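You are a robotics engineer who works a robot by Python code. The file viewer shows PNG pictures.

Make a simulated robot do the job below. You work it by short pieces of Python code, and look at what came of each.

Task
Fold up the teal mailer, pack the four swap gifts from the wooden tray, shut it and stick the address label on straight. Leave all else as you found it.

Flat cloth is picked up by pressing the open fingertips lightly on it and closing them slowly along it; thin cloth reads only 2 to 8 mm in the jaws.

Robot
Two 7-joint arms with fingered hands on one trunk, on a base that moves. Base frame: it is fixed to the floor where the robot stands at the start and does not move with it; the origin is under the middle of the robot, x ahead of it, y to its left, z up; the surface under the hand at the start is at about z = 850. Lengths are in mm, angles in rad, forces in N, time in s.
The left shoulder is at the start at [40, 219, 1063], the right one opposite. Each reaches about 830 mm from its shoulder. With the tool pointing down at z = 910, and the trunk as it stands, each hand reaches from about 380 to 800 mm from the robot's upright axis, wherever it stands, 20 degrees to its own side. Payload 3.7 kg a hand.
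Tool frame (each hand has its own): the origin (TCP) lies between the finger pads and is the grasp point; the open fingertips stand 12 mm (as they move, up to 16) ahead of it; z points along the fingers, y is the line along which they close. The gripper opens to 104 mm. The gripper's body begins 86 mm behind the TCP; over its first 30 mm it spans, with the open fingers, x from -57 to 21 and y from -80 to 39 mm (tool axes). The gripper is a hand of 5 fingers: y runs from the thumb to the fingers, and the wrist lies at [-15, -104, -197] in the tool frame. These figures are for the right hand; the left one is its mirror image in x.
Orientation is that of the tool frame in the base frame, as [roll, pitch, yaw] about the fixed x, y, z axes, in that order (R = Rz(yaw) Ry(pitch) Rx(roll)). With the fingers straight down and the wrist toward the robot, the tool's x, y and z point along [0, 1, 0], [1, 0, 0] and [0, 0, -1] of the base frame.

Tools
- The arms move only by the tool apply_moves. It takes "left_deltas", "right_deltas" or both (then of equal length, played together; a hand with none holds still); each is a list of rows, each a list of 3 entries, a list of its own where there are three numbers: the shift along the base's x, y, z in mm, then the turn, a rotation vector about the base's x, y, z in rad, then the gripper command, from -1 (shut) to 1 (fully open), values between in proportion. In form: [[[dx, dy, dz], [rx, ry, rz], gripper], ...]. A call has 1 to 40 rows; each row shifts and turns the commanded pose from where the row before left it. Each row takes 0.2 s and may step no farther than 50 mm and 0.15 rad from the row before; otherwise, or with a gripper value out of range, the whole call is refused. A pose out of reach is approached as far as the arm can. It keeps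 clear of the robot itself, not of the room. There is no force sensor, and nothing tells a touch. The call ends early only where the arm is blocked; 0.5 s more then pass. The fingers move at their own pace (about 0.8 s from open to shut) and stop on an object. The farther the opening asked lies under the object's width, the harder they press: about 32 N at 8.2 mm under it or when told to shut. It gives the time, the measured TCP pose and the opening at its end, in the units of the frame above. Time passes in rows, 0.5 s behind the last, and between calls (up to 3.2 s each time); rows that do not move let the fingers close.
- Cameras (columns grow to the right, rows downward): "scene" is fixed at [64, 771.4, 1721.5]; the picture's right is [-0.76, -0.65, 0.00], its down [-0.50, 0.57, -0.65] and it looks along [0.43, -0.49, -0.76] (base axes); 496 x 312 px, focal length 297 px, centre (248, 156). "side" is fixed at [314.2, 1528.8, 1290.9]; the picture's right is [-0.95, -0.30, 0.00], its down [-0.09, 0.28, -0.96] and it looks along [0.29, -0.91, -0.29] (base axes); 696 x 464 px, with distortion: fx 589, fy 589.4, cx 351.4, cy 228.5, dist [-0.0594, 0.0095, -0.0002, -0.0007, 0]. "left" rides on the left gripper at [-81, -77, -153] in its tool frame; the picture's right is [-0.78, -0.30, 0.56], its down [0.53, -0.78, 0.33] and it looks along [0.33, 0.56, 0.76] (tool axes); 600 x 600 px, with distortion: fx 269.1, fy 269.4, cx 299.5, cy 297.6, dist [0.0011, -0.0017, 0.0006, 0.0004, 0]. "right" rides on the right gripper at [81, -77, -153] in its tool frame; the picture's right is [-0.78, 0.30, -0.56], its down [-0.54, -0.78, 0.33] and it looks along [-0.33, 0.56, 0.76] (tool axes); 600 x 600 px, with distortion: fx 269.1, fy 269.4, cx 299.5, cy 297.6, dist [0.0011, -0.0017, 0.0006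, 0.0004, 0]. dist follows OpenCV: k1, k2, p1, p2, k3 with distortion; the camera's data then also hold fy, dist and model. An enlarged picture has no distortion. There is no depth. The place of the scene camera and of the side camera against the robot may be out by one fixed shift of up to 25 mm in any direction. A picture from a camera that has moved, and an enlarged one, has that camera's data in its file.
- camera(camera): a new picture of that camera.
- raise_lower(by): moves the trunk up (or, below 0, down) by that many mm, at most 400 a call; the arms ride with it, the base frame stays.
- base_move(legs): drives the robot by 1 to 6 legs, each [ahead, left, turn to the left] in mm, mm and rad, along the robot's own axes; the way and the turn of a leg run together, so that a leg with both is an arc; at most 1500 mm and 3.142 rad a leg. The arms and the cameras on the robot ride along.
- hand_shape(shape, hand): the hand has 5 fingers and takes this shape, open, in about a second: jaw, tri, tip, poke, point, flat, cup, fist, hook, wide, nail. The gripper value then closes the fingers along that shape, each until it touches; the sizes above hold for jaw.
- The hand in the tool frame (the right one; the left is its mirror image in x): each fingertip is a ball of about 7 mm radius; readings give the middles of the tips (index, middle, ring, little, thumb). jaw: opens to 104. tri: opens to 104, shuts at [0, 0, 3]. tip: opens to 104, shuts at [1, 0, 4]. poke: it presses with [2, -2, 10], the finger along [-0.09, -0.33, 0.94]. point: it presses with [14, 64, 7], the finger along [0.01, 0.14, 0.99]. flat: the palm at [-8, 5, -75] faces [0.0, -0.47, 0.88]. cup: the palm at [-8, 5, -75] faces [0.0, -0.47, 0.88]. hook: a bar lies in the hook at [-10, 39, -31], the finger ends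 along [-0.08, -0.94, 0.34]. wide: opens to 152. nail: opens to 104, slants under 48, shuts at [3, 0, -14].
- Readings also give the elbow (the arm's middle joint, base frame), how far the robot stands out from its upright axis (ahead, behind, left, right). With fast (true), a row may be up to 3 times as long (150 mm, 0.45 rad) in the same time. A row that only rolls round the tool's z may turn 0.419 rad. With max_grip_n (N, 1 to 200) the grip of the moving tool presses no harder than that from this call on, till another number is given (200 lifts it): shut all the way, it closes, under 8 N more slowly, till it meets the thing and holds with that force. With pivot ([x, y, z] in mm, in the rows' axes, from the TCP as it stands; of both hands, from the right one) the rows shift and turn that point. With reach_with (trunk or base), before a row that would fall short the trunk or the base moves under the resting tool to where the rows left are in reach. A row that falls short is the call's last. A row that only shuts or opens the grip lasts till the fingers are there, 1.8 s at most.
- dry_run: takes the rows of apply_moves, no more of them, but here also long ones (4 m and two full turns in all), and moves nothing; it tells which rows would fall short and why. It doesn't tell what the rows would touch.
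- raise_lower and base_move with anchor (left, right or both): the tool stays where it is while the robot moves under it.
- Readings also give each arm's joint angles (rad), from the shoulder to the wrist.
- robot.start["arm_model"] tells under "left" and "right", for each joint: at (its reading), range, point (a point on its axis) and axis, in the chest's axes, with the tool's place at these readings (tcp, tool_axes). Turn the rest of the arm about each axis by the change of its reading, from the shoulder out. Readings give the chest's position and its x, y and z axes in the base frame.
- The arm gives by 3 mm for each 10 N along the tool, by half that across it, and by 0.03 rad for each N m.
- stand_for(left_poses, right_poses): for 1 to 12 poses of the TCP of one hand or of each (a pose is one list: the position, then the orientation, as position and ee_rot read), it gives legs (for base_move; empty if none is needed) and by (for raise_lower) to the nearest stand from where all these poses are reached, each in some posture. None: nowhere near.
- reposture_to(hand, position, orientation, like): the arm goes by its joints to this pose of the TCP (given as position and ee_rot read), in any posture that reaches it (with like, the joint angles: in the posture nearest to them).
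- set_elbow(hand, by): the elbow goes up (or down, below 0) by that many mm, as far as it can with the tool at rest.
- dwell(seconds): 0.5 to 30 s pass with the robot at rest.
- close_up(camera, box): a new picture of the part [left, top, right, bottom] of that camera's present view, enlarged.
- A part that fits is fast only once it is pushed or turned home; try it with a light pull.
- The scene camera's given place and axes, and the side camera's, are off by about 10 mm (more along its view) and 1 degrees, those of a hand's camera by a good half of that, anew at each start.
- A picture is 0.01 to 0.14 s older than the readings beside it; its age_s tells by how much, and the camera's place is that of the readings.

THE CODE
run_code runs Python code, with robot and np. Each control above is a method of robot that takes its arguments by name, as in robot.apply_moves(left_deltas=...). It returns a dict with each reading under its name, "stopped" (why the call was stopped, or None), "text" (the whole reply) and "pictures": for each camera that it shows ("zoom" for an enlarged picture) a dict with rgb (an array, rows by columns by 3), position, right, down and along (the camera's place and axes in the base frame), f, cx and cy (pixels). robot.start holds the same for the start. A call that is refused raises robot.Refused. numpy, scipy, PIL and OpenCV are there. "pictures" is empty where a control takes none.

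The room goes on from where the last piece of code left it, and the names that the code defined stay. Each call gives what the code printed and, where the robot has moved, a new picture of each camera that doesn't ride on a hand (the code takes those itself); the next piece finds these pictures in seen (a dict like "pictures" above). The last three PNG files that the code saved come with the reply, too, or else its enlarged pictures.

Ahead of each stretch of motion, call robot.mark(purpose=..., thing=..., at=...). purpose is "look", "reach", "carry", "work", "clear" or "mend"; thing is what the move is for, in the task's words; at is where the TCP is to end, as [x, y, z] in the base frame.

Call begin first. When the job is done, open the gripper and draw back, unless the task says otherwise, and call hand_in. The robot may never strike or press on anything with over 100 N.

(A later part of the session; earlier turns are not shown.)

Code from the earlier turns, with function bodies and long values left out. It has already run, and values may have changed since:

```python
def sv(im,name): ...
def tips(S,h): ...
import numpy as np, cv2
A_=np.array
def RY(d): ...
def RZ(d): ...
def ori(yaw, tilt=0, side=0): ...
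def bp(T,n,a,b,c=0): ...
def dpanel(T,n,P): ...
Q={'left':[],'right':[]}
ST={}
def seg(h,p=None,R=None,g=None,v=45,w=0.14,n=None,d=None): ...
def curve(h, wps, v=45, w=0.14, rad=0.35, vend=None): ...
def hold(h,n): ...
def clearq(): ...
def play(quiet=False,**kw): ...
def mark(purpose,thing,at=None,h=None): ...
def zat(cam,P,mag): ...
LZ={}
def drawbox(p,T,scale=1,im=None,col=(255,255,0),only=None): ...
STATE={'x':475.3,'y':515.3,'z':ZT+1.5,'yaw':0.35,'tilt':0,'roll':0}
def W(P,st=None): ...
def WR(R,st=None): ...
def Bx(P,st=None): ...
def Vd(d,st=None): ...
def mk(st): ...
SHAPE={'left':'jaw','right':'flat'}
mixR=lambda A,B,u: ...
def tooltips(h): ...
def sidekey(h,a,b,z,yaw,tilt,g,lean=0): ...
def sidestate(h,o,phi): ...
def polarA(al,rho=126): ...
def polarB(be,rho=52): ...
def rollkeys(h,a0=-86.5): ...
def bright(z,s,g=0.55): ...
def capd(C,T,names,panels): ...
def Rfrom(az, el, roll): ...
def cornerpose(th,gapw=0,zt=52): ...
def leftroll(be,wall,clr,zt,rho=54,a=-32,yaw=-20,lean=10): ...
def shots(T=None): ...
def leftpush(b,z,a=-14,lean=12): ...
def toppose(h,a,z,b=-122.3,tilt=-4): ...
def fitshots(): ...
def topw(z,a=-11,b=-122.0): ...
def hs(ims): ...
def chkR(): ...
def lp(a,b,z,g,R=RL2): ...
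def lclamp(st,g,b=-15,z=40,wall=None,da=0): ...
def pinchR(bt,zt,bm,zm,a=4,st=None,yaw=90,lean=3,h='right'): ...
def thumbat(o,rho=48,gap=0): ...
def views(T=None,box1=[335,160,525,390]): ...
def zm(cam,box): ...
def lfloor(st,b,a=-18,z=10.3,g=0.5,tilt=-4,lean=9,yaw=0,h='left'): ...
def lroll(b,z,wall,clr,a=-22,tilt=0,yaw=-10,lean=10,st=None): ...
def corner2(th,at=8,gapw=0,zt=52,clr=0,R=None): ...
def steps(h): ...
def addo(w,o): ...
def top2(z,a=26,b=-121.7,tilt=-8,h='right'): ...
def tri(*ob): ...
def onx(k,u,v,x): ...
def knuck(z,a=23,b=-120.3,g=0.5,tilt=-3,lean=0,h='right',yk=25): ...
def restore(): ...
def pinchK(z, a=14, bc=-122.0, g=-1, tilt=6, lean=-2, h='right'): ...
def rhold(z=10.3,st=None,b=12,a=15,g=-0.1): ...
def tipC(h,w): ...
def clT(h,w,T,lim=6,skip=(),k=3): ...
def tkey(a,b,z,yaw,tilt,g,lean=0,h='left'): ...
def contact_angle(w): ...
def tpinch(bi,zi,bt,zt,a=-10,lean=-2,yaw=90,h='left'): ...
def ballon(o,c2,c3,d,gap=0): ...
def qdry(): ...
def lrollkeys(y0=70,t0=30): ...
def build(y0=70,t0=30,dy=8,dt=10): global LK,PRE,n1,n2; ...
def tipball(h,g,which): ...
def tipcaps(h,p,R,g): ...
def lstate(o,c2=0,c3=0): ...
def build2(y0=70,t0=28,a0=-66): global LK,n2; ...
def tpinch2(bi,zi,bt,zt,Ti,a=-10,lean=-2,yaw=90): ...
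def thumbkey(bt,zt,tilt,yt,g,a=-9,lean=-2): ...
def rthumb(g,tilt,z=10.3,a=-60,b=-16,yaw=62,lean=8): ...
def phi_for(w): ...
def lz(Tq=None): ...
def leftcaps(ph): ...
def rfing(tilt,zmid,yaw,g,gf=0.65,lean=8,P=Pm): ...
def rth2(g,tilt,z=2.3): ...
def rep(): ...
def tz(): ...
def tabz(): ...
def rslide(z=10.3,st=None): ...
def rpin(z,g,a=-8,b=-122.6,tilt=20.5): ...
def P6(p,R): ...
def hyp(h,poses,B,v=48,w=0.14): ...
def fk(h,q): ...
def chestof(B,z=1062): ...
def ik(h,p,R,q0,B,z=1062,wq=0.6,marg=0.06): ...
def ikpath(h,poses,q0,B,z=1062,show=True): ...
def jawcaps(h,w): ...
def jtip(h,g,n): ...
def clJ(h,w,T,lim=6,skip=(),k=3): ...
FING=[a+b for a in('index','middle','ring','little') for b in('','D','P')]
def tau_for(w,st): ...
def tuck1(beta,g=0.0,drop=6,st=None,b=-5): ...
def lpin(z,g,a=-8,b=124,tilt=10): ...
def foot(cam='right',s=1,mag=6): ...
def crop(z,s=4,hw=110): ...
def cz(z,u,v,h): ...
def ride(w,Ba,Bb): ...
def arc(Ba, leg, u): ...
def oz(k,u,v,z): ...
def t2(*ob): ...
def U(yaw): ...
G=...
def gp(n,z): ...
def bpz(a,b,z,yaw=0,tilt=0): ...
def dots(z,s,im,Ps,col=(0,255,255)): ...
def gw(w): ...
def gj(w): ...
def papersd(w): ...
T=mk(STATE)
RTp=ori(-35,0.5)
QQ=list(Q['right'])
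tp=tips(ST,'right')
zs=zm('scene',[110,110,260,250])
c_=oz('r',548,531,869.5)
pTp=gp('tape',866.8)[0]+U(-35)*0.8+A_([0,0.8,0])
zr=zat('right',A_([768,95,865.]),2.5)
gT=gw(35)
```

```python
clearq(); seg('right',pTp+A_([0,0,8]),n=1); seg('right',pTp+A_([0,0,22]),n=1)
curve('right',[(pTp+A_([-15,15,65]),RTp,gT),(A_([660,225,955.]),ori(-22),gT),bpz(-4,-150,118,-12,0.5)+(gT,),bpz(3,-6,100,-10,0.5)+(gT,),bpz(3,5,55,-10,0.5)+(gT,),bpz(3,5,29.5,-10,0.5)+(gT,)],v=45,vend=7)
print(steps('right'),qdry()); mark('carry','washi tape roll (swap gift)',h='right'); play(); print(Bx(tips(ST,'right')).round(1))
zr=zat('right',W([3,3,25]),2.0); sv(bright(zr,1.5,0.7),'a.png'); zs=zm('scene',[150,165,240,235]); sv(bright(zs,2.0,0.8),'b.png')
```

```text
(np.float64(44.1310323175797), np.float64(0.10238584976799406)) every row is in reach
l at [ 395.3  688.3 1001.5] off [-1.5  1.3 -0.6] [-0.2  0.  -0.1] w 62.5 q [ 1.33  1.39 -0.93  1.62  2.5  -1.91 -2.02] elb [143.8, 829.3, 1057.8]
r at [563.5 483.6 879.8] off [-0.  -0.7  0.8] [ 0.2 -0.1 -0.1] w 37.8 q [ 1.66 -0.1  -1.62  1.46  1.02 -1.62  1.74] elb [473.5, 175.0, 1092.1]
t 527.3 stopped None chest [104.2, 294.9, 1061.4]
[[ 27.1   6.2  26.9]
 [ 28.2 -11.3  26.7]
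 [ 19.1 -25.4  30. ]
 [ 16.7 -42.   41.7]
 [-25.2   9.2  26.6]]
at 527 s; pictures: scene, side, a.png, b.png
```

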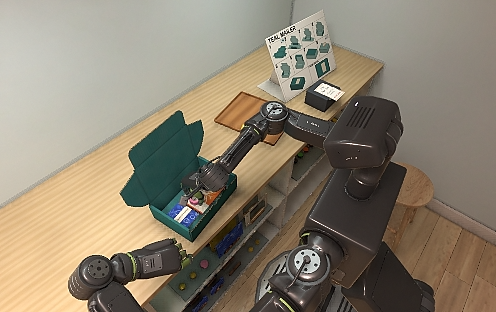

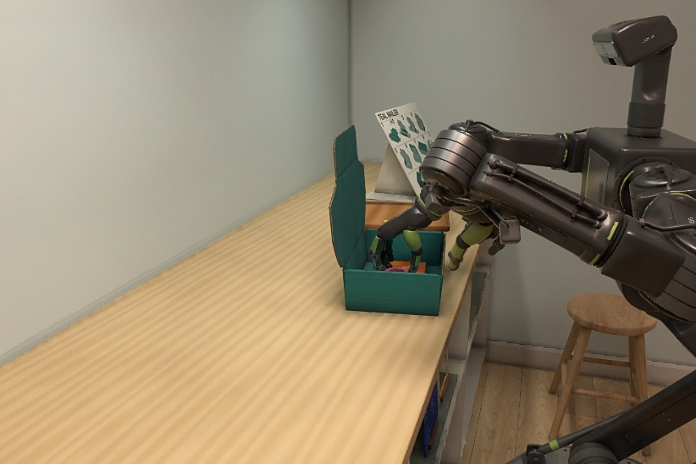

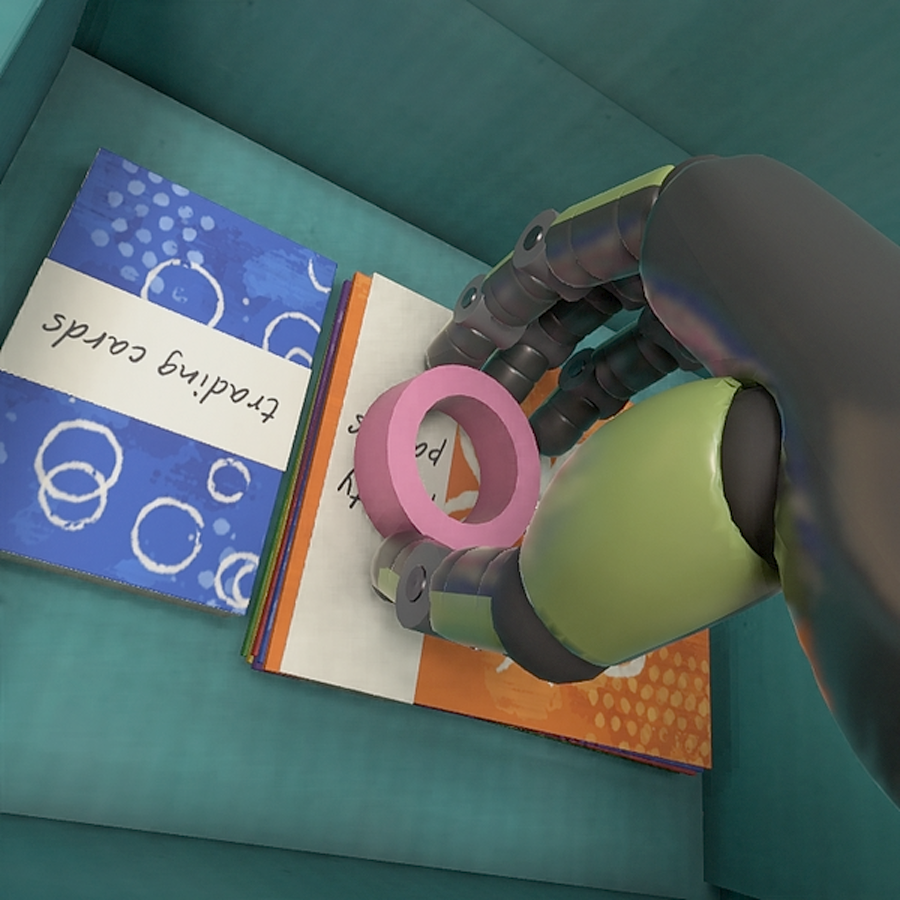

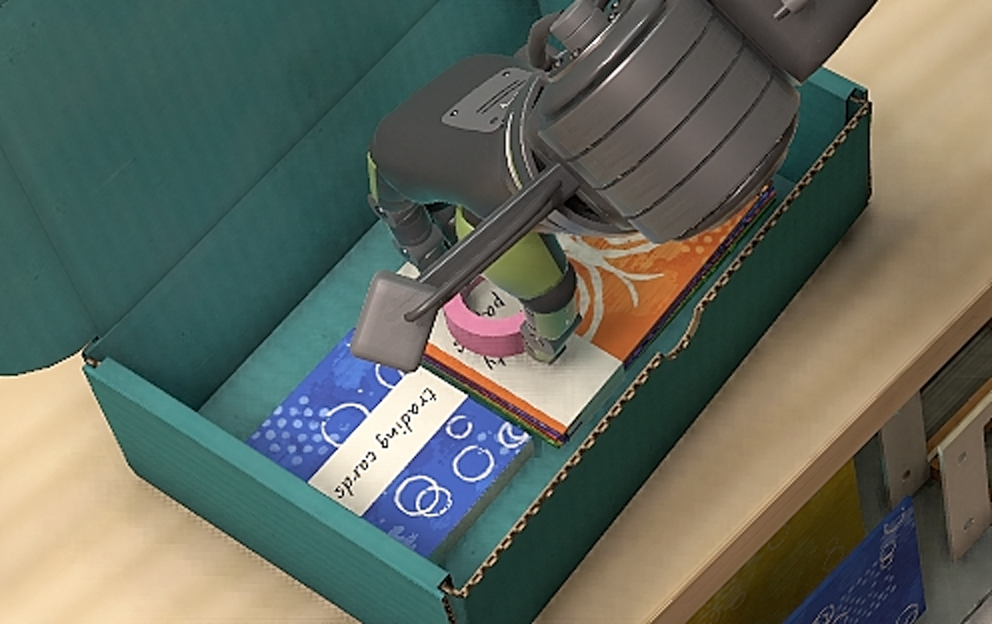

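```python
clearq(); seg('right',bpz(3,5,27.8)[0],n=1); seg('right',g=gw(56),n=1); mark('clear','washi tape roll (swap gift)',h='right'); play()
pB=gp('brads',865.3)[0]; RB=ori(26.8,0.5)
clearq(); seg('right',bpz(3,5,46)[0],n=1)
curve('right',[bpz(0,-5,100,-8,0.5)+(gw(60),),bpz(-6,-165,118,2,0.5)+(gw(64),),(pB+A_([-22,60,80]),ori(22),gw(65)),(pB+A_([0,0,45]),RB,gw(65)),(pB+A_([0,0,24]),RB,gw(65))],v=45,vend=10)
print(len(Q['right']),steps('right'),qdry())
cc=[clJ('right',(w[0],w[1],gj(65)),T,lim=24,k=1,skip=('table','floor')) for w in Q['right']]; print([c for c in cc if c])
if not any(c and c[0][0]<12 for c in cc):
    mark('reach','box of brads (swap gift)',at=pB.tolist()); play()
    print(ST['right_fingertips'],tips(ST,'right').round(1))
    zr=zat('right',A_([659,89,865.]),2.5); LZ['r']=(zr,1.8); tp=tips(ST,'right')
    sv(dots(zr,1.8,bright(zr,1.8,0.8),[(627,92.7,864),(676.2,116.9,864),(690.8,85.8,864),(643.2,61.1,864)]+[(x,y,862) for x,y,_ in tp]),'a.png')
```

```text
l at [ 395.2  688.1 1001.7] off [-1.6  1.1 -0.4] [-0.1 -0.1 -0.1] w 62.5 q [ 1.33  1.39 -0.93  1.62  2.5  -1.91 -2.02] elb [143.8, 829.3, 1057.8]
r at [564.  484.2 876.5] off [ 0.5 -0.1 -0.8] [ 0.2 -0.1 -0.1] w 53.9 q [ 1.66 -0.1  -1.63  1.46  1.02 -1.62  1.74] elb [474.2, 178.0, 1089.3]
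t 529.0 stopped None chest [104.0, 294.8, 1061.4]
14 (np.float64(41.787034828363), np.float64(0.04872136751787316)) every row is in reach
[]
l at [ 395.5  686.4 1000.8] off [-1.3 -0.6 -1.3] [-0.1 -0.1 -0.1] w 62.5 q [ 1.33  1.39 -0.93  1.61  2.5  -1.91 -2.02] elb [142.0, 830.5, 1055.3]
r at [661.3  84.5 890.1] off [ 0.2 -1.   0.8] [ 0.1 -0.1 -0. ] w 64.0 q [ 1.53  1.15 -1.44  1.83  1.33 -1.05  0.41] elb [356.7, -177.4, 1060.7]
t 532.6 stopped None chest [102.9, 291.8, 1062.0]
[[5.5, 39.1, 4.0], [-10.4, 38.9, 4.0], [-26.8, 39.8, -0.4], [-43.2, 42.1, -12.1], [0.0, -40.8, 3.3]] [[693.8 107.  886.5]
 [700.7  92.8 886.5]
 [708.9  78.5 890.9]
 [718.2  64.8 902.6]
 [624.9  66.1 886.4]]
at 533 s; pictures: scene, side, a.png
```

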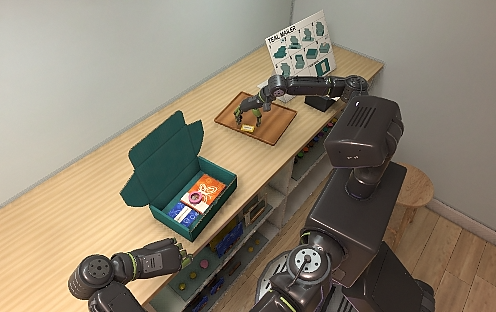

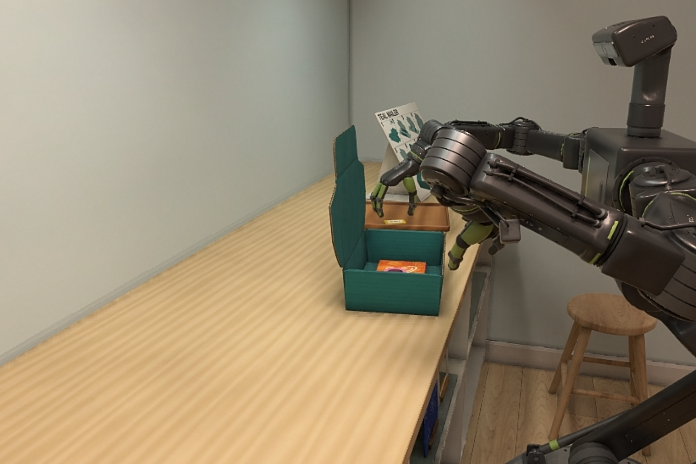

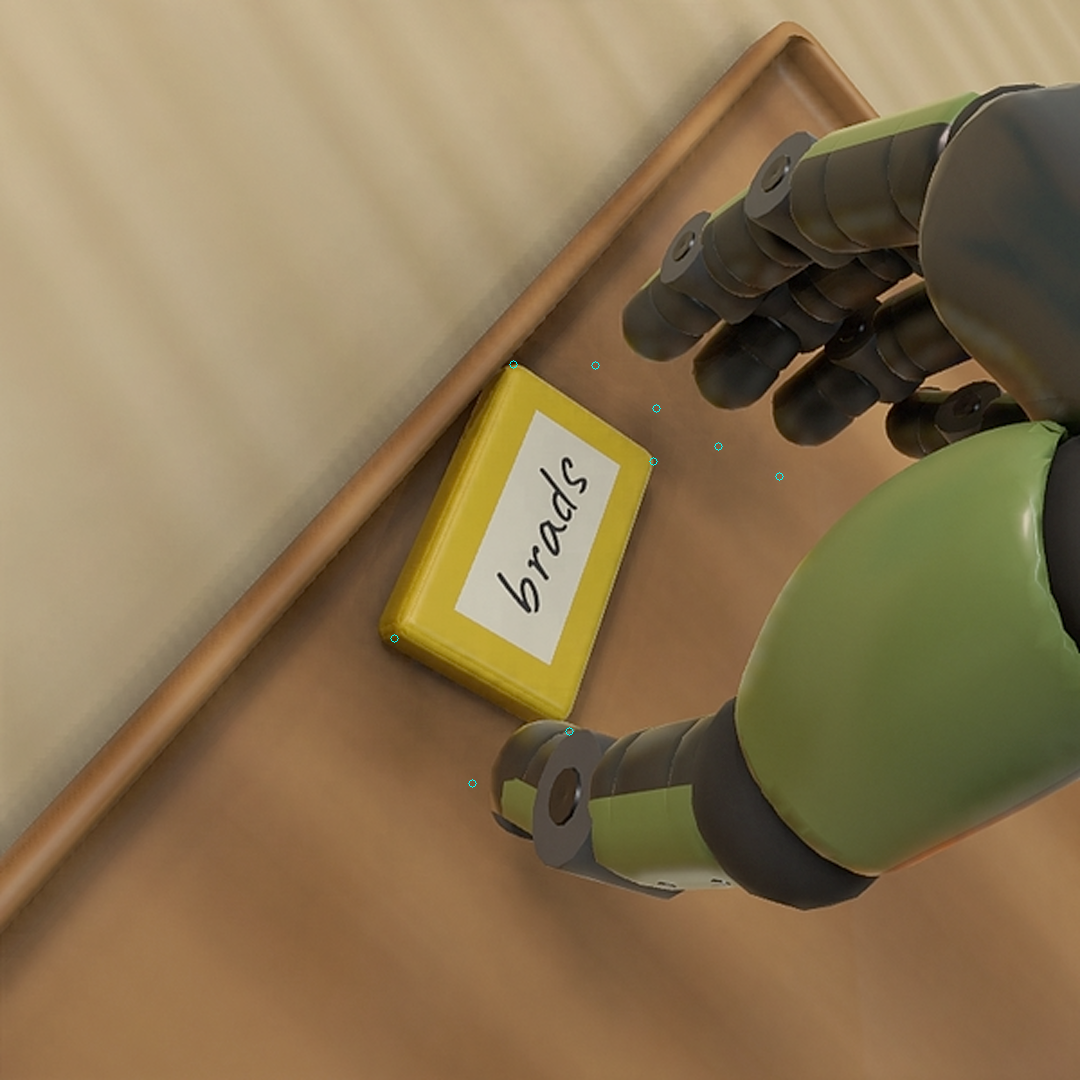

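```python
pB=pB+U(26.8)*1.5+U(116.8)*2.0+A_([0,0,-0.7]); RB=ori(26.8,1)
clearq(); seg('right',pB+A_([0,0,10]),RB,gw(62),n=1); seg('right',pB+A_([0,0,3]),n=1); seg('right',pB,n=1); hold('right',1); seg('right',g=gw(41),n=1); hold('right',1)
play(max_grip_n=9); print(ST['right_fingertips'],tips(ST,'right').round(1)); zB=ST['right_position'][2]-854
clearq(); seg('right',pB+A_([0,-0.5,8]),n=1); seg('right',pB+A_([0,-1,20]),n=1); seg('right',pB+A_([-4,6,45]),n=1)
mark('carry','box of brads (swap gift)',at=W([0,-50,28]).tolist()); play(); print(ST['right_fingertips'])
zr=zat('right',pB+A_([-4,6,45]),2.5); LZ['r']=(zr,1.5); sv(bright(zr,1.5,0.8),'a.png'); zd=zm('side',[360,170,470,240]); LZ['d']=(zd,1.8); sv(bright(zd,1.8,0.8),'b.png')
```

```text
l at [ 394.9  686.4 1001.6] off [-1.9 -0.6 -0.5] [-0.1 -0.1 -0.1] w 62.5 q [ 1.32  1.39 -0.94  1.61  2.5  -1.91 -2.02] elb [139.3, 831.4, 1056.9]
r at [661.   88.9 867.7] off [-0.5  0.9  3.1] [-0.   0.2 -0. ] w 47.9 q [ 1.5   1.14 -1.48  1.83  1.29 -0.99  0.44] elb [362.5, -176.8, 1052.5]
t 534.8 stopped None chest [102.4, 291.9, 1063.6]
[[5.6, 30.4, 4.2], [-11.1, 29.3, 3.6], [-26.9, 25.1, -0.4], [-42.8, 26.4, -12.2], [0.5, -35.2, 3.4]] [[685.7 107.6 863.9]
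 [692.2  92.2 864.5]
 [695.5  76.2 868.4]
 [703.7  62.5 880.2]
 [629.4  73.5 863.8]]
l at [ 395.5  688.  1000.3] off [-1.3  1.  -1.8] [-0.1 -0.1 -0.1] w 62.5 q [ 1.32  1.39 -0.94  1.61  2.5  -1.91 -2.02] elb [139.3, 831.4, 1056.9]
r at [656.5  93.3 910.9] off [-1.  -0.7  1.3] [0.1 0.  0. ] w 47.3 q [ 1.57  1.14 -1.43  1.85  1.34 -1.09  0.44] elb [363.2, -174.0, 1067.9]
t 536.0 stopped None chest [102.5, 292.4, 1063.5]
[[5.6, 30.4, 4.2], [-11.1, 29.3, 3.6], [-26.9, 23.8, -0.6], [-42.8, 26.4, -12.2], [0.5, -35.2, 3.4]]
at 536 s; pictures: scene, side, a.png, b.png
```

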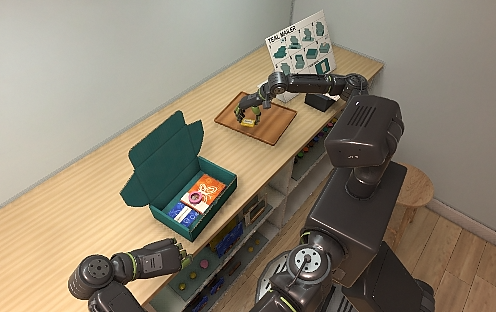

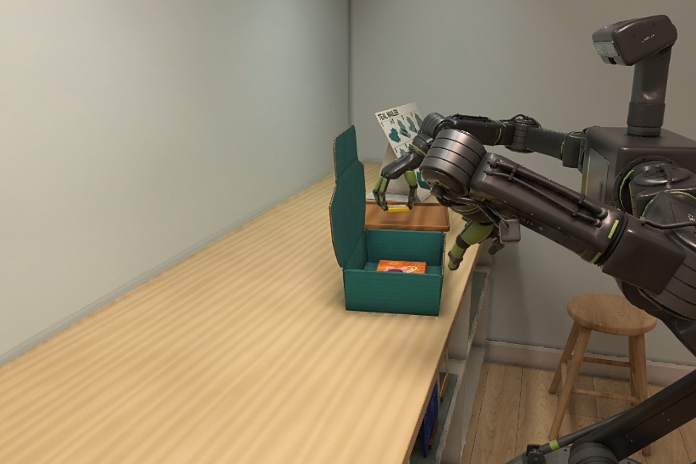

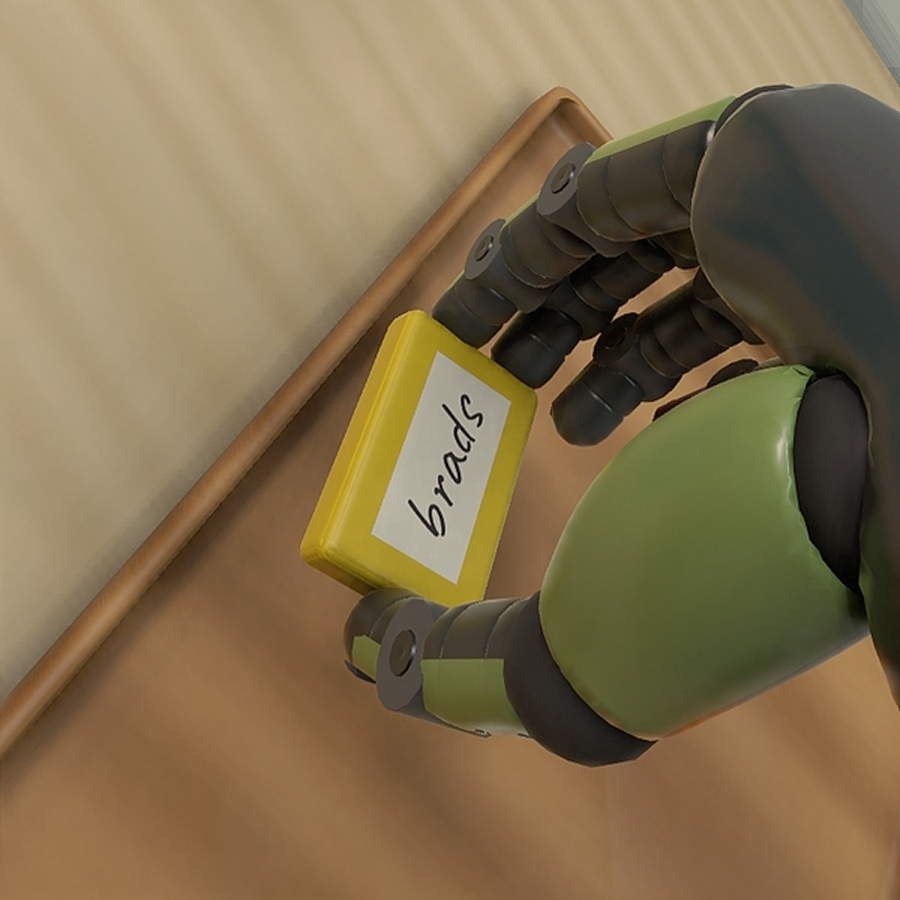

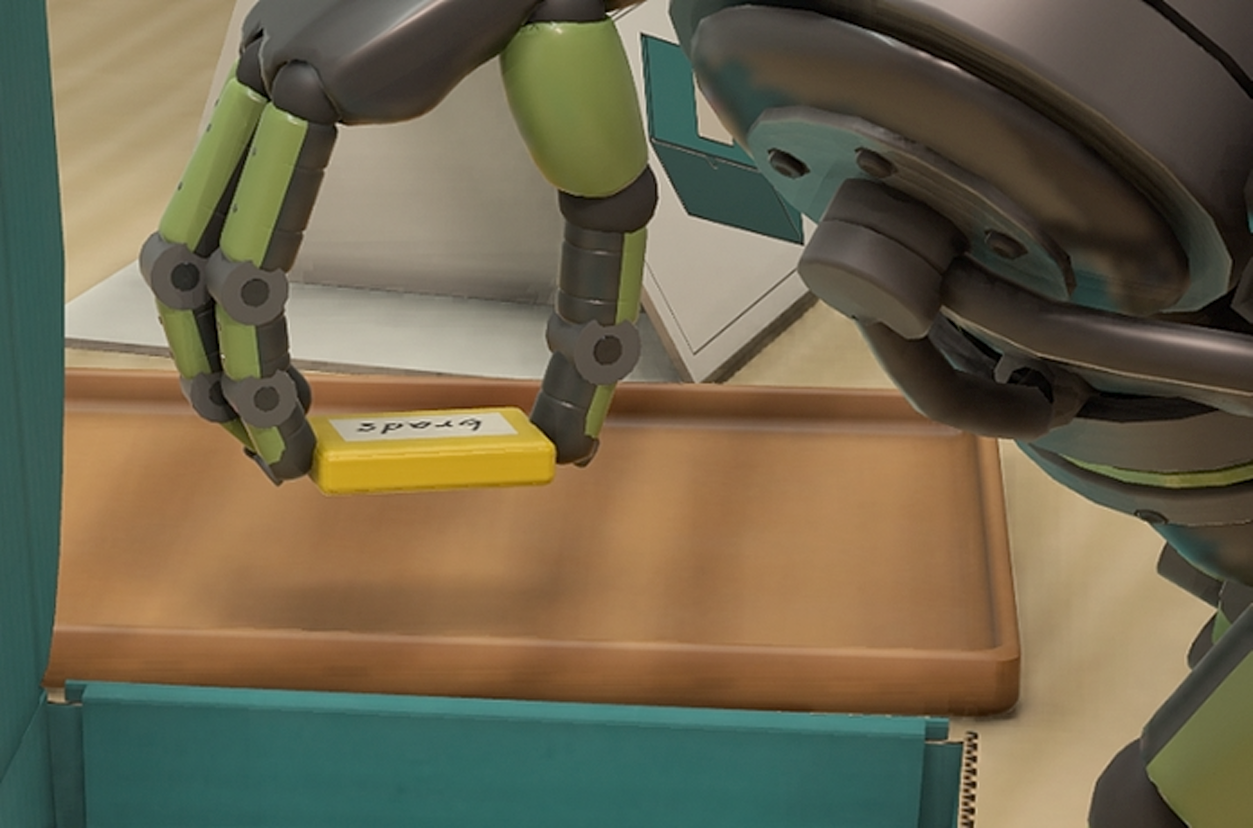

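```python
gB=gw(41); clearq()
curve('right',[(A_([615,215,962.]),ori(17,1),gB),bpz(-2,-150,116,3,1)+(gB,),bpz(2,-58,104,0,1)+(gB,),bpz(2,-50,60,0,1)+(gB,),bpz(2,-50,29,0,1)+(gB,)],v=42,vend=7)
print(len(Q['right']),steps('right'),qdry())
cc=[clJ('right',(w[0],w[1],gj(50)),T,lim=24,k=1,skip=('table','floor')) for w in Q['right']]; print([c for c in cc if c])
if not any(c and c[0][0]<9 for c in cc):
    play(); print(Bx(tips(ST,'right')).round(1))
    zr=zat('right',W([3,-40,25]),1.8); sv(bright(zr,1.5,0.7),'a.png'); zs=zm('scene',[150,165,240,235]); sv(bright(zs,2.0,0.8),'b.png')
```

```text
12 (np.float64(41.02908564686136), np.float64(0.050647778895435105)) every row is in reach
[[(23.5, 'middle', 'spR')], [(21.5, 'little', 'inR')], [(16.5, 'littleD', 'inR')], [(15.6, 'littleD', 'inR')], [(14.3, 'littleP', 'inR')]]
l at [ 395.4  688.4 1000.1] off [-1.4  1.4 -2. ] [-0.2  0.  -0.1] w 62.5 q [ 1.32  1.4  -0.94  1.62  2.5  -1.9  -2.03] elb [139.7, 832.3, 1057.6]
r at [571.5 429.7 878. ] off [ 1.2  0.  -0.5] [-0.  -0.2  0. ] w 47.4 q [ 1.64  0.12 -1.62  1.71  0.96 -1.54  1.61] elb [487.1, 105.7, 1086.4]
t 538.8 stopped None chest [102.6, 293.4, 1065.8]
[[ 33.7 -44.5  25. ]
 [ 32.6 -61.2  25.5]
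 [ 27.  -77.   29.6]
 [ 29.4 -92.9  41.3]
 [-31.9 -49.7  24.3]]
at 539 s; pictures: scene, side, a.png, b.png
```

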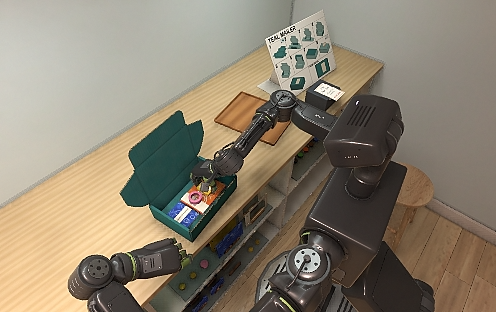

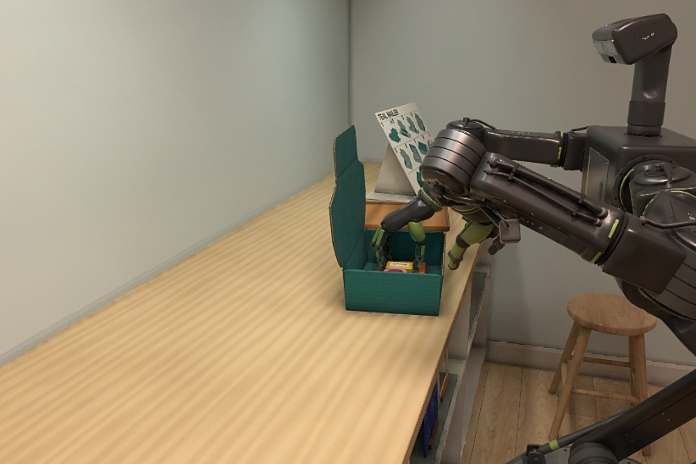

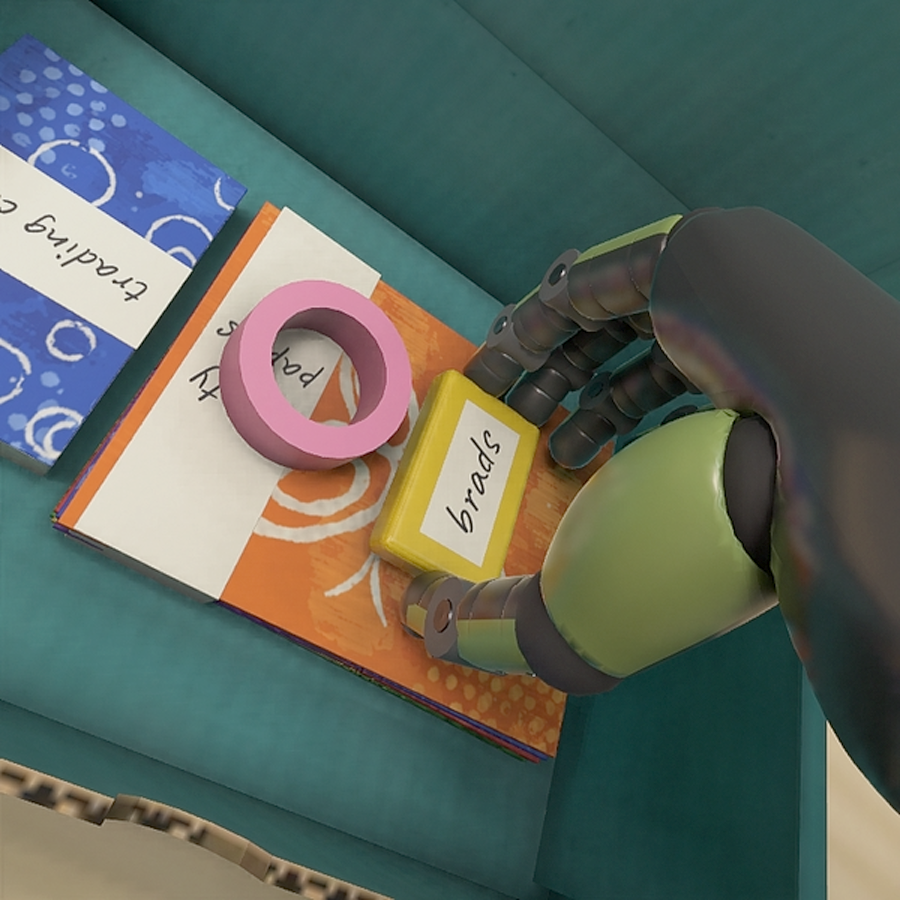

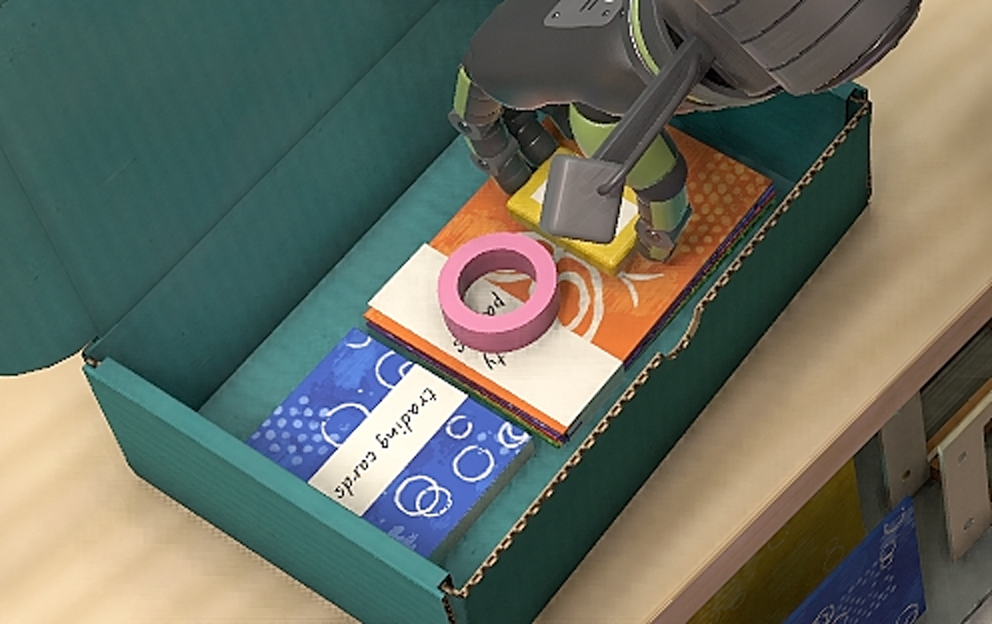

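```python
STATE.setdefault('tuck',0.0)
SHAPE['right']='jaw'
for c in jawcaps('right',(A_([0,0,0.]),np.eye(3),-0.94)): print(c[0],c[1].round(0),c[2].round(0),c[3])
print(FING)
HS={'right':A_([[0,0,1.],[0,-1,0],[1,0,0]]).T,'left':A_([[0,0,-1.],[0,1,0],[1,0,0]]).T}
def tpin(tau,tilt,r=32,b=-5,st=None,g=-1.0,d=(0,0,0)):
    st=dict(STATE if st is None else st,tuck=tau); R=WR(ori(0,tilt),st)
    return bp(mk(st),'tuck',315.4+r,b,0)-R@A_([0,0,3.])+Vd(d,st),R,g
def fpin(h,phi,beta,gam,lid=None,rot=None,r=33,s=126,st=None,g=-1.0,d=(0,0,0)):
    st=dict(STATE if st is None else st,flL=phi,flR=phi); sg=1 if h=='left' else -1
    if lid is not None: st['lid']=lid
    R=WR(RY(-(rot or 0))@RZ(-sg*beta)@RY(gam)@HS[h],st)
    return bp(mk(st),'flL' if h=='left' else 'flR',156.4+s,sg*(114.5+r),0)-R@A_([0,0,3.])+Vd(A_(d,float)*[1,sg,1],st),R,g
def prox(h,w,T_,panel):
    C=jawcaps(h,(w[0],w[1],-0.94)); o={}
    for nm,a,b,r_ in C:
        d=dpanel(T_,panel,a+(b-a)*np.linspace(0.5 if nm in('index','middle','ring','thumb') else 0,1,10)[:,None]).min()-r_
        if d<2: o[nm]=round(float(d),1)
    return o
for tilt in (-30,-20,0,10,15,20,25,30): print('tuck',tilt,prox('right',tpin(0,tilt),mk(STATE),'tuck'))
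for gam in (15,30):
  for beta in (90,80,72,66,60): print('flap',gam,beta,prox('right',fpin('right',0,beta,gam),mk(dict(STATE,flR=0)),'flR'))
  for beta in (15,22,28,34): print('flap90',gam,beta,prox('right',fpin('right',92,beta,gam),mk(dict(STATE,flR=92)),'flR'))
```

```text
index [6. 9. 4.] [  7.  17. -12.] 7.5
indexD [  7.  17. -12.] [  7.  25. -37.] 8.5
indexP [  7.  25. -37.] [  9.  22. -87.] 9.5
indexM [  9.  22. -87.] [   4.  -45. -128.] 15.0
middle [-11.   9.   4.] [-11.  19. -12.] 7.5
middleD [-11.  19. -12.] [-11.  30. -39.] 8.5
middleP [-11.  30. -39.] [-11.  26. -92.] 9.5
middleM [-11.  26. -92.] [ -12.  -45. -128.] 15.0
ring [-27.  10.   0.] [-27.  19. -15.] 7.5
ringD [-27.  19. -15.] [-28.  27. -39.] 8.5
ringP [-28.  27. -39.] [-29.  23. -87.] 9.5
ringM [-29.  23. -87.] [ -26.  -45. -128.] 15.0
little [-42.  13.  -9.] [-43.  19. -22.] 7.5
littleD [-43.  19. -22.] [-43.  23. -43.] 8.5
littleP [-43.  23. -43.] [-45.  16. -82.] 9.5
littleM [-45.  16. -82.] [ -39.  -45. -128.] 15.0
thumb [  0. -10.   3.] [  0. -24. -15.] 7.5
thumbD [  0. -24. -15.] [  0. -33. -52.] 9.5
thumbB [  0. -34. -65.] [  0. -38. -95.] 16.0
heel [  -2.  -42. -112.] [ -35.  -42. -112.] 20.0
flange [ -15.  -68. -149.] [ -15.  -90. -178.] 36.0
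wrist [ -15. -104. -197.] [ -15. -104. -197.] 58.0
cam [  86.  -86. -165.] [  86.  -86. -165.] 24.0
['index', 'indexD', 'indexP', 'middle', 'middleD', 'middleP', 'ring', 'ringD', 'ringP', 'little', 'littleD', 'littleP']
tuck -30 {'thumbD': 0.3}
tuck -20 {}
tuck 0 {}
tuck 10 {'index': 1.7, 'little': 1.0, 'littleD': 1.6}
tuck 15 {'index': 0.8, 'indexD': 0.6, 'middle': 1.9, 'ring': 0.9, 'ringD': 1.6, 'little': -0.4, 'littleD': -1.6}
tuck 20 {'index': -0.1, 'indexD': -2.6, 'indexP': 1.6, 'middle': 0.9, 'middleD': 0.7, 'ring': -0.4, 'ringD': -1.6, 'little': -2.2, 'littleD': -4.8}
tuck 25 {'index': -1.2, 'indexD': -5.5, 'indexP': 0.9, 'middle': -0.1, 'middleD': -2.4, 'ring': -1.7, 'ringD': -4.6, 'little': -4.9, 'littleD': -7.5}
tuck 30 {'index': -3.1, 'indexD': -8.5, 'indexP': 0.9, 'middle': -1.3, 'middleD': -5.3, 'ring': -3.5, 'ringD': -7.6, 'little': -7.5, 'littleD': -8.5}
flap 15 90 {}
flap 15 80 {}
flap 15 72 {'index': 1.0, 'indexD': 1.7, 'middle': 1.9, 'ring': 0.7, 'ringD': 1.6, 'little': -0.7, 'littleD': 1.8}
flap 15 66 {'index': 0.1, 'indexD': -0.0, 'middle': 0.5, 'middleD': 0.6, 'ring': -1.5, 'ringD': -1.7, 'little': -3.7, 'littleD': -0.3}
flap 15 60 {'index': -1.1, 'indexD': -1.9, 'middle': -1.1, 'middleD': -2.8, 'ring': -3.7, 'ringD': -5.1, 'little': -7.1, 'littleD': -1.1}
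flap90 15 15 {}
flap90 15 22 {}
flap90 15 28 {'thumb': 1.2, 'thumbD': -0.6}
flap90 15 34 {'thumb': -0.5, 'thumbD': -3.4}
flap 30 90 {}
flap 30 80 {'little': 0.8}
flap 30 72 {'index': 1.6, 'middle': 1.1, 'ring': -1.4, 'ringD': -0.3, 'little': -3.6}
flap 30 66 {'index': 0.9, 'indexD': 1.5, 'middle': -0.5, 'middleD': -0.0, 'ring': -4.1, 'ringD': -3.6, 'little': -5.6}
flap 30 60 {'index': 0.0, 'indexD': 0.1, 'middle': -2.3, 'middleD': -3.3, 'ring': -6.8, 'ringD': -6.4, 'little': -5.8}
flap90 30 15 {}
flap90 30 22 {}
flap90 30 28 {'thumb': 1.7, 'thumbD': 2.0}
flap90 30 34 {'thumb': 0.0, 'thumbD': -0.7}
at 539 s; pictures: none, as the robot has not moved
```

```python
def seqR():
    S_=[bpz(2,-50,120,0,1),tpin(0,12,d=(-70,0,55)),tpin(0,12,d=(0,0,50)),tpin(0,12),tpin(25,50),tpin(52,75),tpin(92,80),tpin(55,75,d=(-60,-40,10))]
    return S_
def seqF(h):
    return [fpin(h,0,76,28,d=(-15,60,25)),fpin(h,0,76,28),fpin(h,20,48,28),fpin(h,44,24,28),fpin(h,93,22,28),fpin(h,93,22,28,lid=25,rot=22),fpin(h,93,22,28,lid=50,rot=22)]
qr=A_(ST['right_joint angles']); ql=A_(ST['left_joint angles'])
def run(h,S_,q,B,z):
    out=[]
    for w in S_:
        q,e=ik(h,w[0],w[1],q,B,z); out.append((q,e))
    return out
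for B,z in (((101,289,0.134),1062),((-23,397,0.14),1062),((-23,397,0.14),1150),((40,405,0.14),1150),((-70,390,0.14),1100)):
    oR=run('right',seqR()+seqF('right'),qr,B,z); oL=run('left',seqF('left'),A_([1.4,1.2,-1.2,1.5,1.5,-0.8,0]),B,z)
    print(B,z,'R',[round(e) for q,e in oR],'L',[round(e) for q,e in oL])
    if B[0]==-23 and z==1062:
        for q,e in oR+oL: print(q.round(2))
```

```text
(101, 289, 0.134) 1062 R [0, 0, 0, 0, 0, 0, 0, 0, 0, 0, 0, 0, 0, 0, 0] L [0, 0, 0, 0, 0, 16, 39]
(-23, 397, 0.14) 1062 R [0, 0, 0, 0, 0, 0, 0, 0, 0, 0, 0, 0, 0, 0, 0] L [0, 0, 0, 0, 0, 0, 0]
[ 1.8   0.37 -1.57  1.47  1.18 -1.38  1.13]
[ 2.12  0.11 -1.52  0.99  1.31 -1.42  0.9 ]
[ 2.06 -0.2  -1.5   0.27  1.33 -1.27  0.5 ]
[ 1.98 -0.02 -1.53  0.67  1.25 -1.26  0.74]
[ 1.78  0.28 -1.53  1.52  0.29 -1.25  1.44]
[ 1.55  0.31 -1.57  1.62 -0.41 -1.33  1.67]
[ 1.4   0.31 -1.5   1.63 -0.64 -1.32  1.67]
[ 1.37  0.46 -1.34  1.95 -0.47 -1.39  1.43]
[ 1.15  0.53 -0.29  1.29  1.16 -1.23  0.88]
[ 1.13  0.45 -0.38  1.3   1.08 -1.13  0.96]
[ 1.02  0.38 -0.43  1.68  0.39 -1.32  1.63]
[ 1.02  0.15 -0.49  1.72 -0.17 -1.64  1.87]
[ 0.99  0.02 -0.47  1.71 -0.33 -1.68  1.84]
[ 0.64  0.1  -0.57  2.01 -0.66 -1.36  2.07]
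[ 0.45  0.1  -0.58  2.11 -0.78 -1.31  2.09]
[ 1.49  0.85 -1.1   1.29  1.7  -0.79  0.95]
[ 1.46  0.75 -1.15  1.3   1.55 -0.71  1.1 ]
[ 1.34  0.7  -1.01  1.68  0.62 -1.1   2.05]
[ 1.29  0.45 -0.95  1.72  0.2  -1.64  2.31]
[ 1.22  0.31 -0.85  1.72  0.04 -1.74  2.23]
[ 0.73  0.23 -0.69  2.01 -0.59 -1.46  2.21]
[ 0.48  0.15 -0.62  2.12 -0.76 -1.35  2.13]
(-23, 397, 0.14) 1150 R [0, 0, 0, 0, 0, 0, 0, 0, 0, 0, 0, 0, 0, 0, 0] L [0, 0, 0, 0, 0, 0, 0]
(40, 405, 0.14) 1150 R [0, 0, 0, 0, 0, 0, 0, 0, 0, 0, 0, 0, 0, 0, 0] L [0, 0, 0, 0, 0, 0, 0]
(-70, 390, 0.14) 1100 R [0, 0, 19, 5, 0, 0, 0, 0, 0, 0, 0, 0, 0, 0, 0] L [0, 0, 0, 0, 0, 0, 0]
at 539 s; pictures: none, as the robot has not moved
```

```python
clearq(); seg('right',bpz(2,-50,28.3)[0],g=gw(62),n=1); mark('clear','box of brads (swap gift)',h='right'); play()
T=mk(STATE)
clearq(); seg('right',bpz(1,-49,48)[0],n=1)
wA=tpin(0,12,g=gw(34),d=(-62,-8,62)); wB=tpin(0,12,g=gw(34),d=(2,0,68)); wC=tpin(0,12,g=gw(30),d=(1.5,0,22))
curve('right',[bpz(-2,-45,110,0,4)+(gw(50),),wA,wB,wC],v=45,vend=14)
print(len(Q['right']),steps('right'),qdry())
for w in Q['right']: print(Bx(w[0]).round(0),clJ('right',(w[0],w[1],gj((w[2]+1)*76)),T,lim=22,k=2,skip=('table','floor')))
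```

```text
l at [ 395.3  688.5 1000.1] off [-1.5  1.5 -2. ] [-0.1 -0.1 -0.1] w 62.5 q [ 1.32  1.4  -0.94  1.62  2.5  -1.9  -2.02] elb [136.5, 831.5, 1059.5]
r at [569.7 430.2 877.1] off [-0.6  0.5 -0.7] [-0.  -0.2  0. ] w 63.6 q [ 1.64  0.12 -1.62  1.71  0.96 -1.54  1.61] elb [487.8, 104.8, 1089.6]
t 540.1 stopped None chest [102.6, 293.4, 1065.4]
11 (np.float64(42.635643052789696), np.float64(0.0358671293644357)) every row is in reach
[  1. -49.  48.] [(16.9, 'littleD', 'inR'), (17.9, 'little', 'inR')]
[ -1. -46.  90.] []
[  2. -42. 133.] []
[  9. -36. 174.] []
[ 17. -30. 216.] []
[ 24. -24. 257.] []
[ 31. -18. 299.] []
[ 52. -11. 332.] []
[ 93.  -6. 336.] []
[101.  -5. 309.] [(13.6, 'index', 'tuck'), (13.6, 'middle', 'tuck')]
[100.  -5. 292.] [(11.9, 'little', 'tuck'), (12.2, 'ring', 'tuck')]
at 540 s; pictures: scene, side
```

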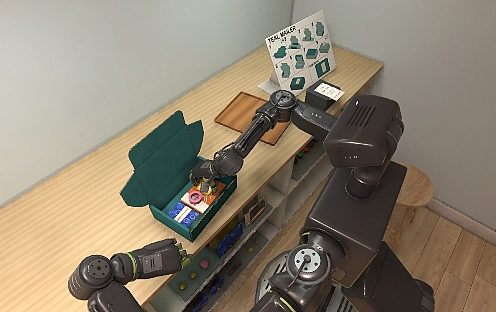

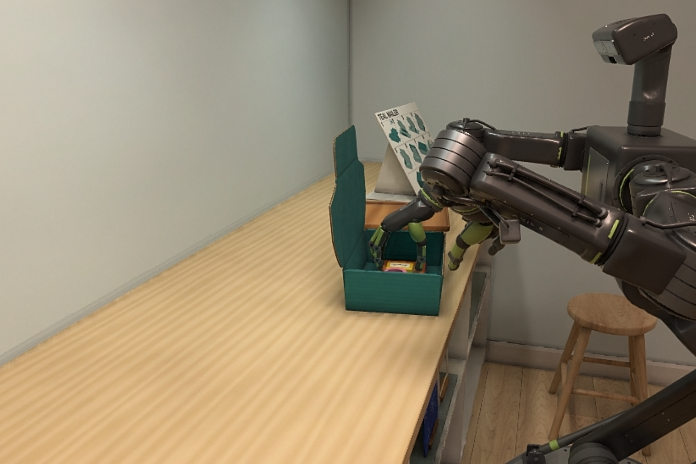

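```python
clearq(); seg('right',bpz(1,-49,48)[0],n=1)
wA=tpin(0,12,b=3,g=gw(34),d=(-62,-8,62)); wB=tpin(0,12,b=3,g=gw(34),d=(2,0,68)); wC=tpin(0,12,b=3,g=gw(30),d=(1.5,0,22))
curve('right',[bpz(-2,-45,110,0,4)+(gw(50),),wA,wB,wC],v=45,vend=14)
print(steps('right'),qdry()); mark('reach','front flap of the mailer lid',at=tpin(0,12,b=3)[0].tolist()); play()
print(ST['right_fingertips'],Bx(tips(ST,'right')).round(1))
views(mk(STATE),[290,60,480,240])
zs=zm('scene',[150,165,240,235]); sv(bright(zs,2.0,0.8),'c.png')
```

```text
(np.float64(42.762135625478926), np.float64(0.03597219547337068)) every row is in reach
l at [ 394.7  687.1 1001.1] off [-2.1  0.1 -1. ] [-0.2  0.  -0.1] w 62.5 q [ 1.33  1.39 -0.93  1.62  2.5  -1.91 -2.01] elb [142.0, 831.1, 1057.2]
r at [ 660.1  496.4 1141. ] off [-0.2  0.4 -0.3] [ 0.1  0.3 -0. ] w 30.4 q [ 2.13 -0.19 -1.55  0.86  1.3  -1.44  1.07] elb [419.3, 196.6, 1222.5]
t 543.5 stopped None chest [103.6, 293.2, 1061.4]
[[5.6, 22.2, 4.0], [-10.8, 22.0, 3.0], [-27.5, 22.5, 0.3], [-43.2, 24.5, -11.8], [-0.3, -22.8, 2.4]] [[122.9   9.  292.1]
 [122.5  -7.4 293. ]
 [122.4 -24.1 295.7]
 [121.9 -39.8 307.9]
 [ 78.5   3.2 284.5]]
at 543 s; pictures: scene, side, a.png, b.png, c.png
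```

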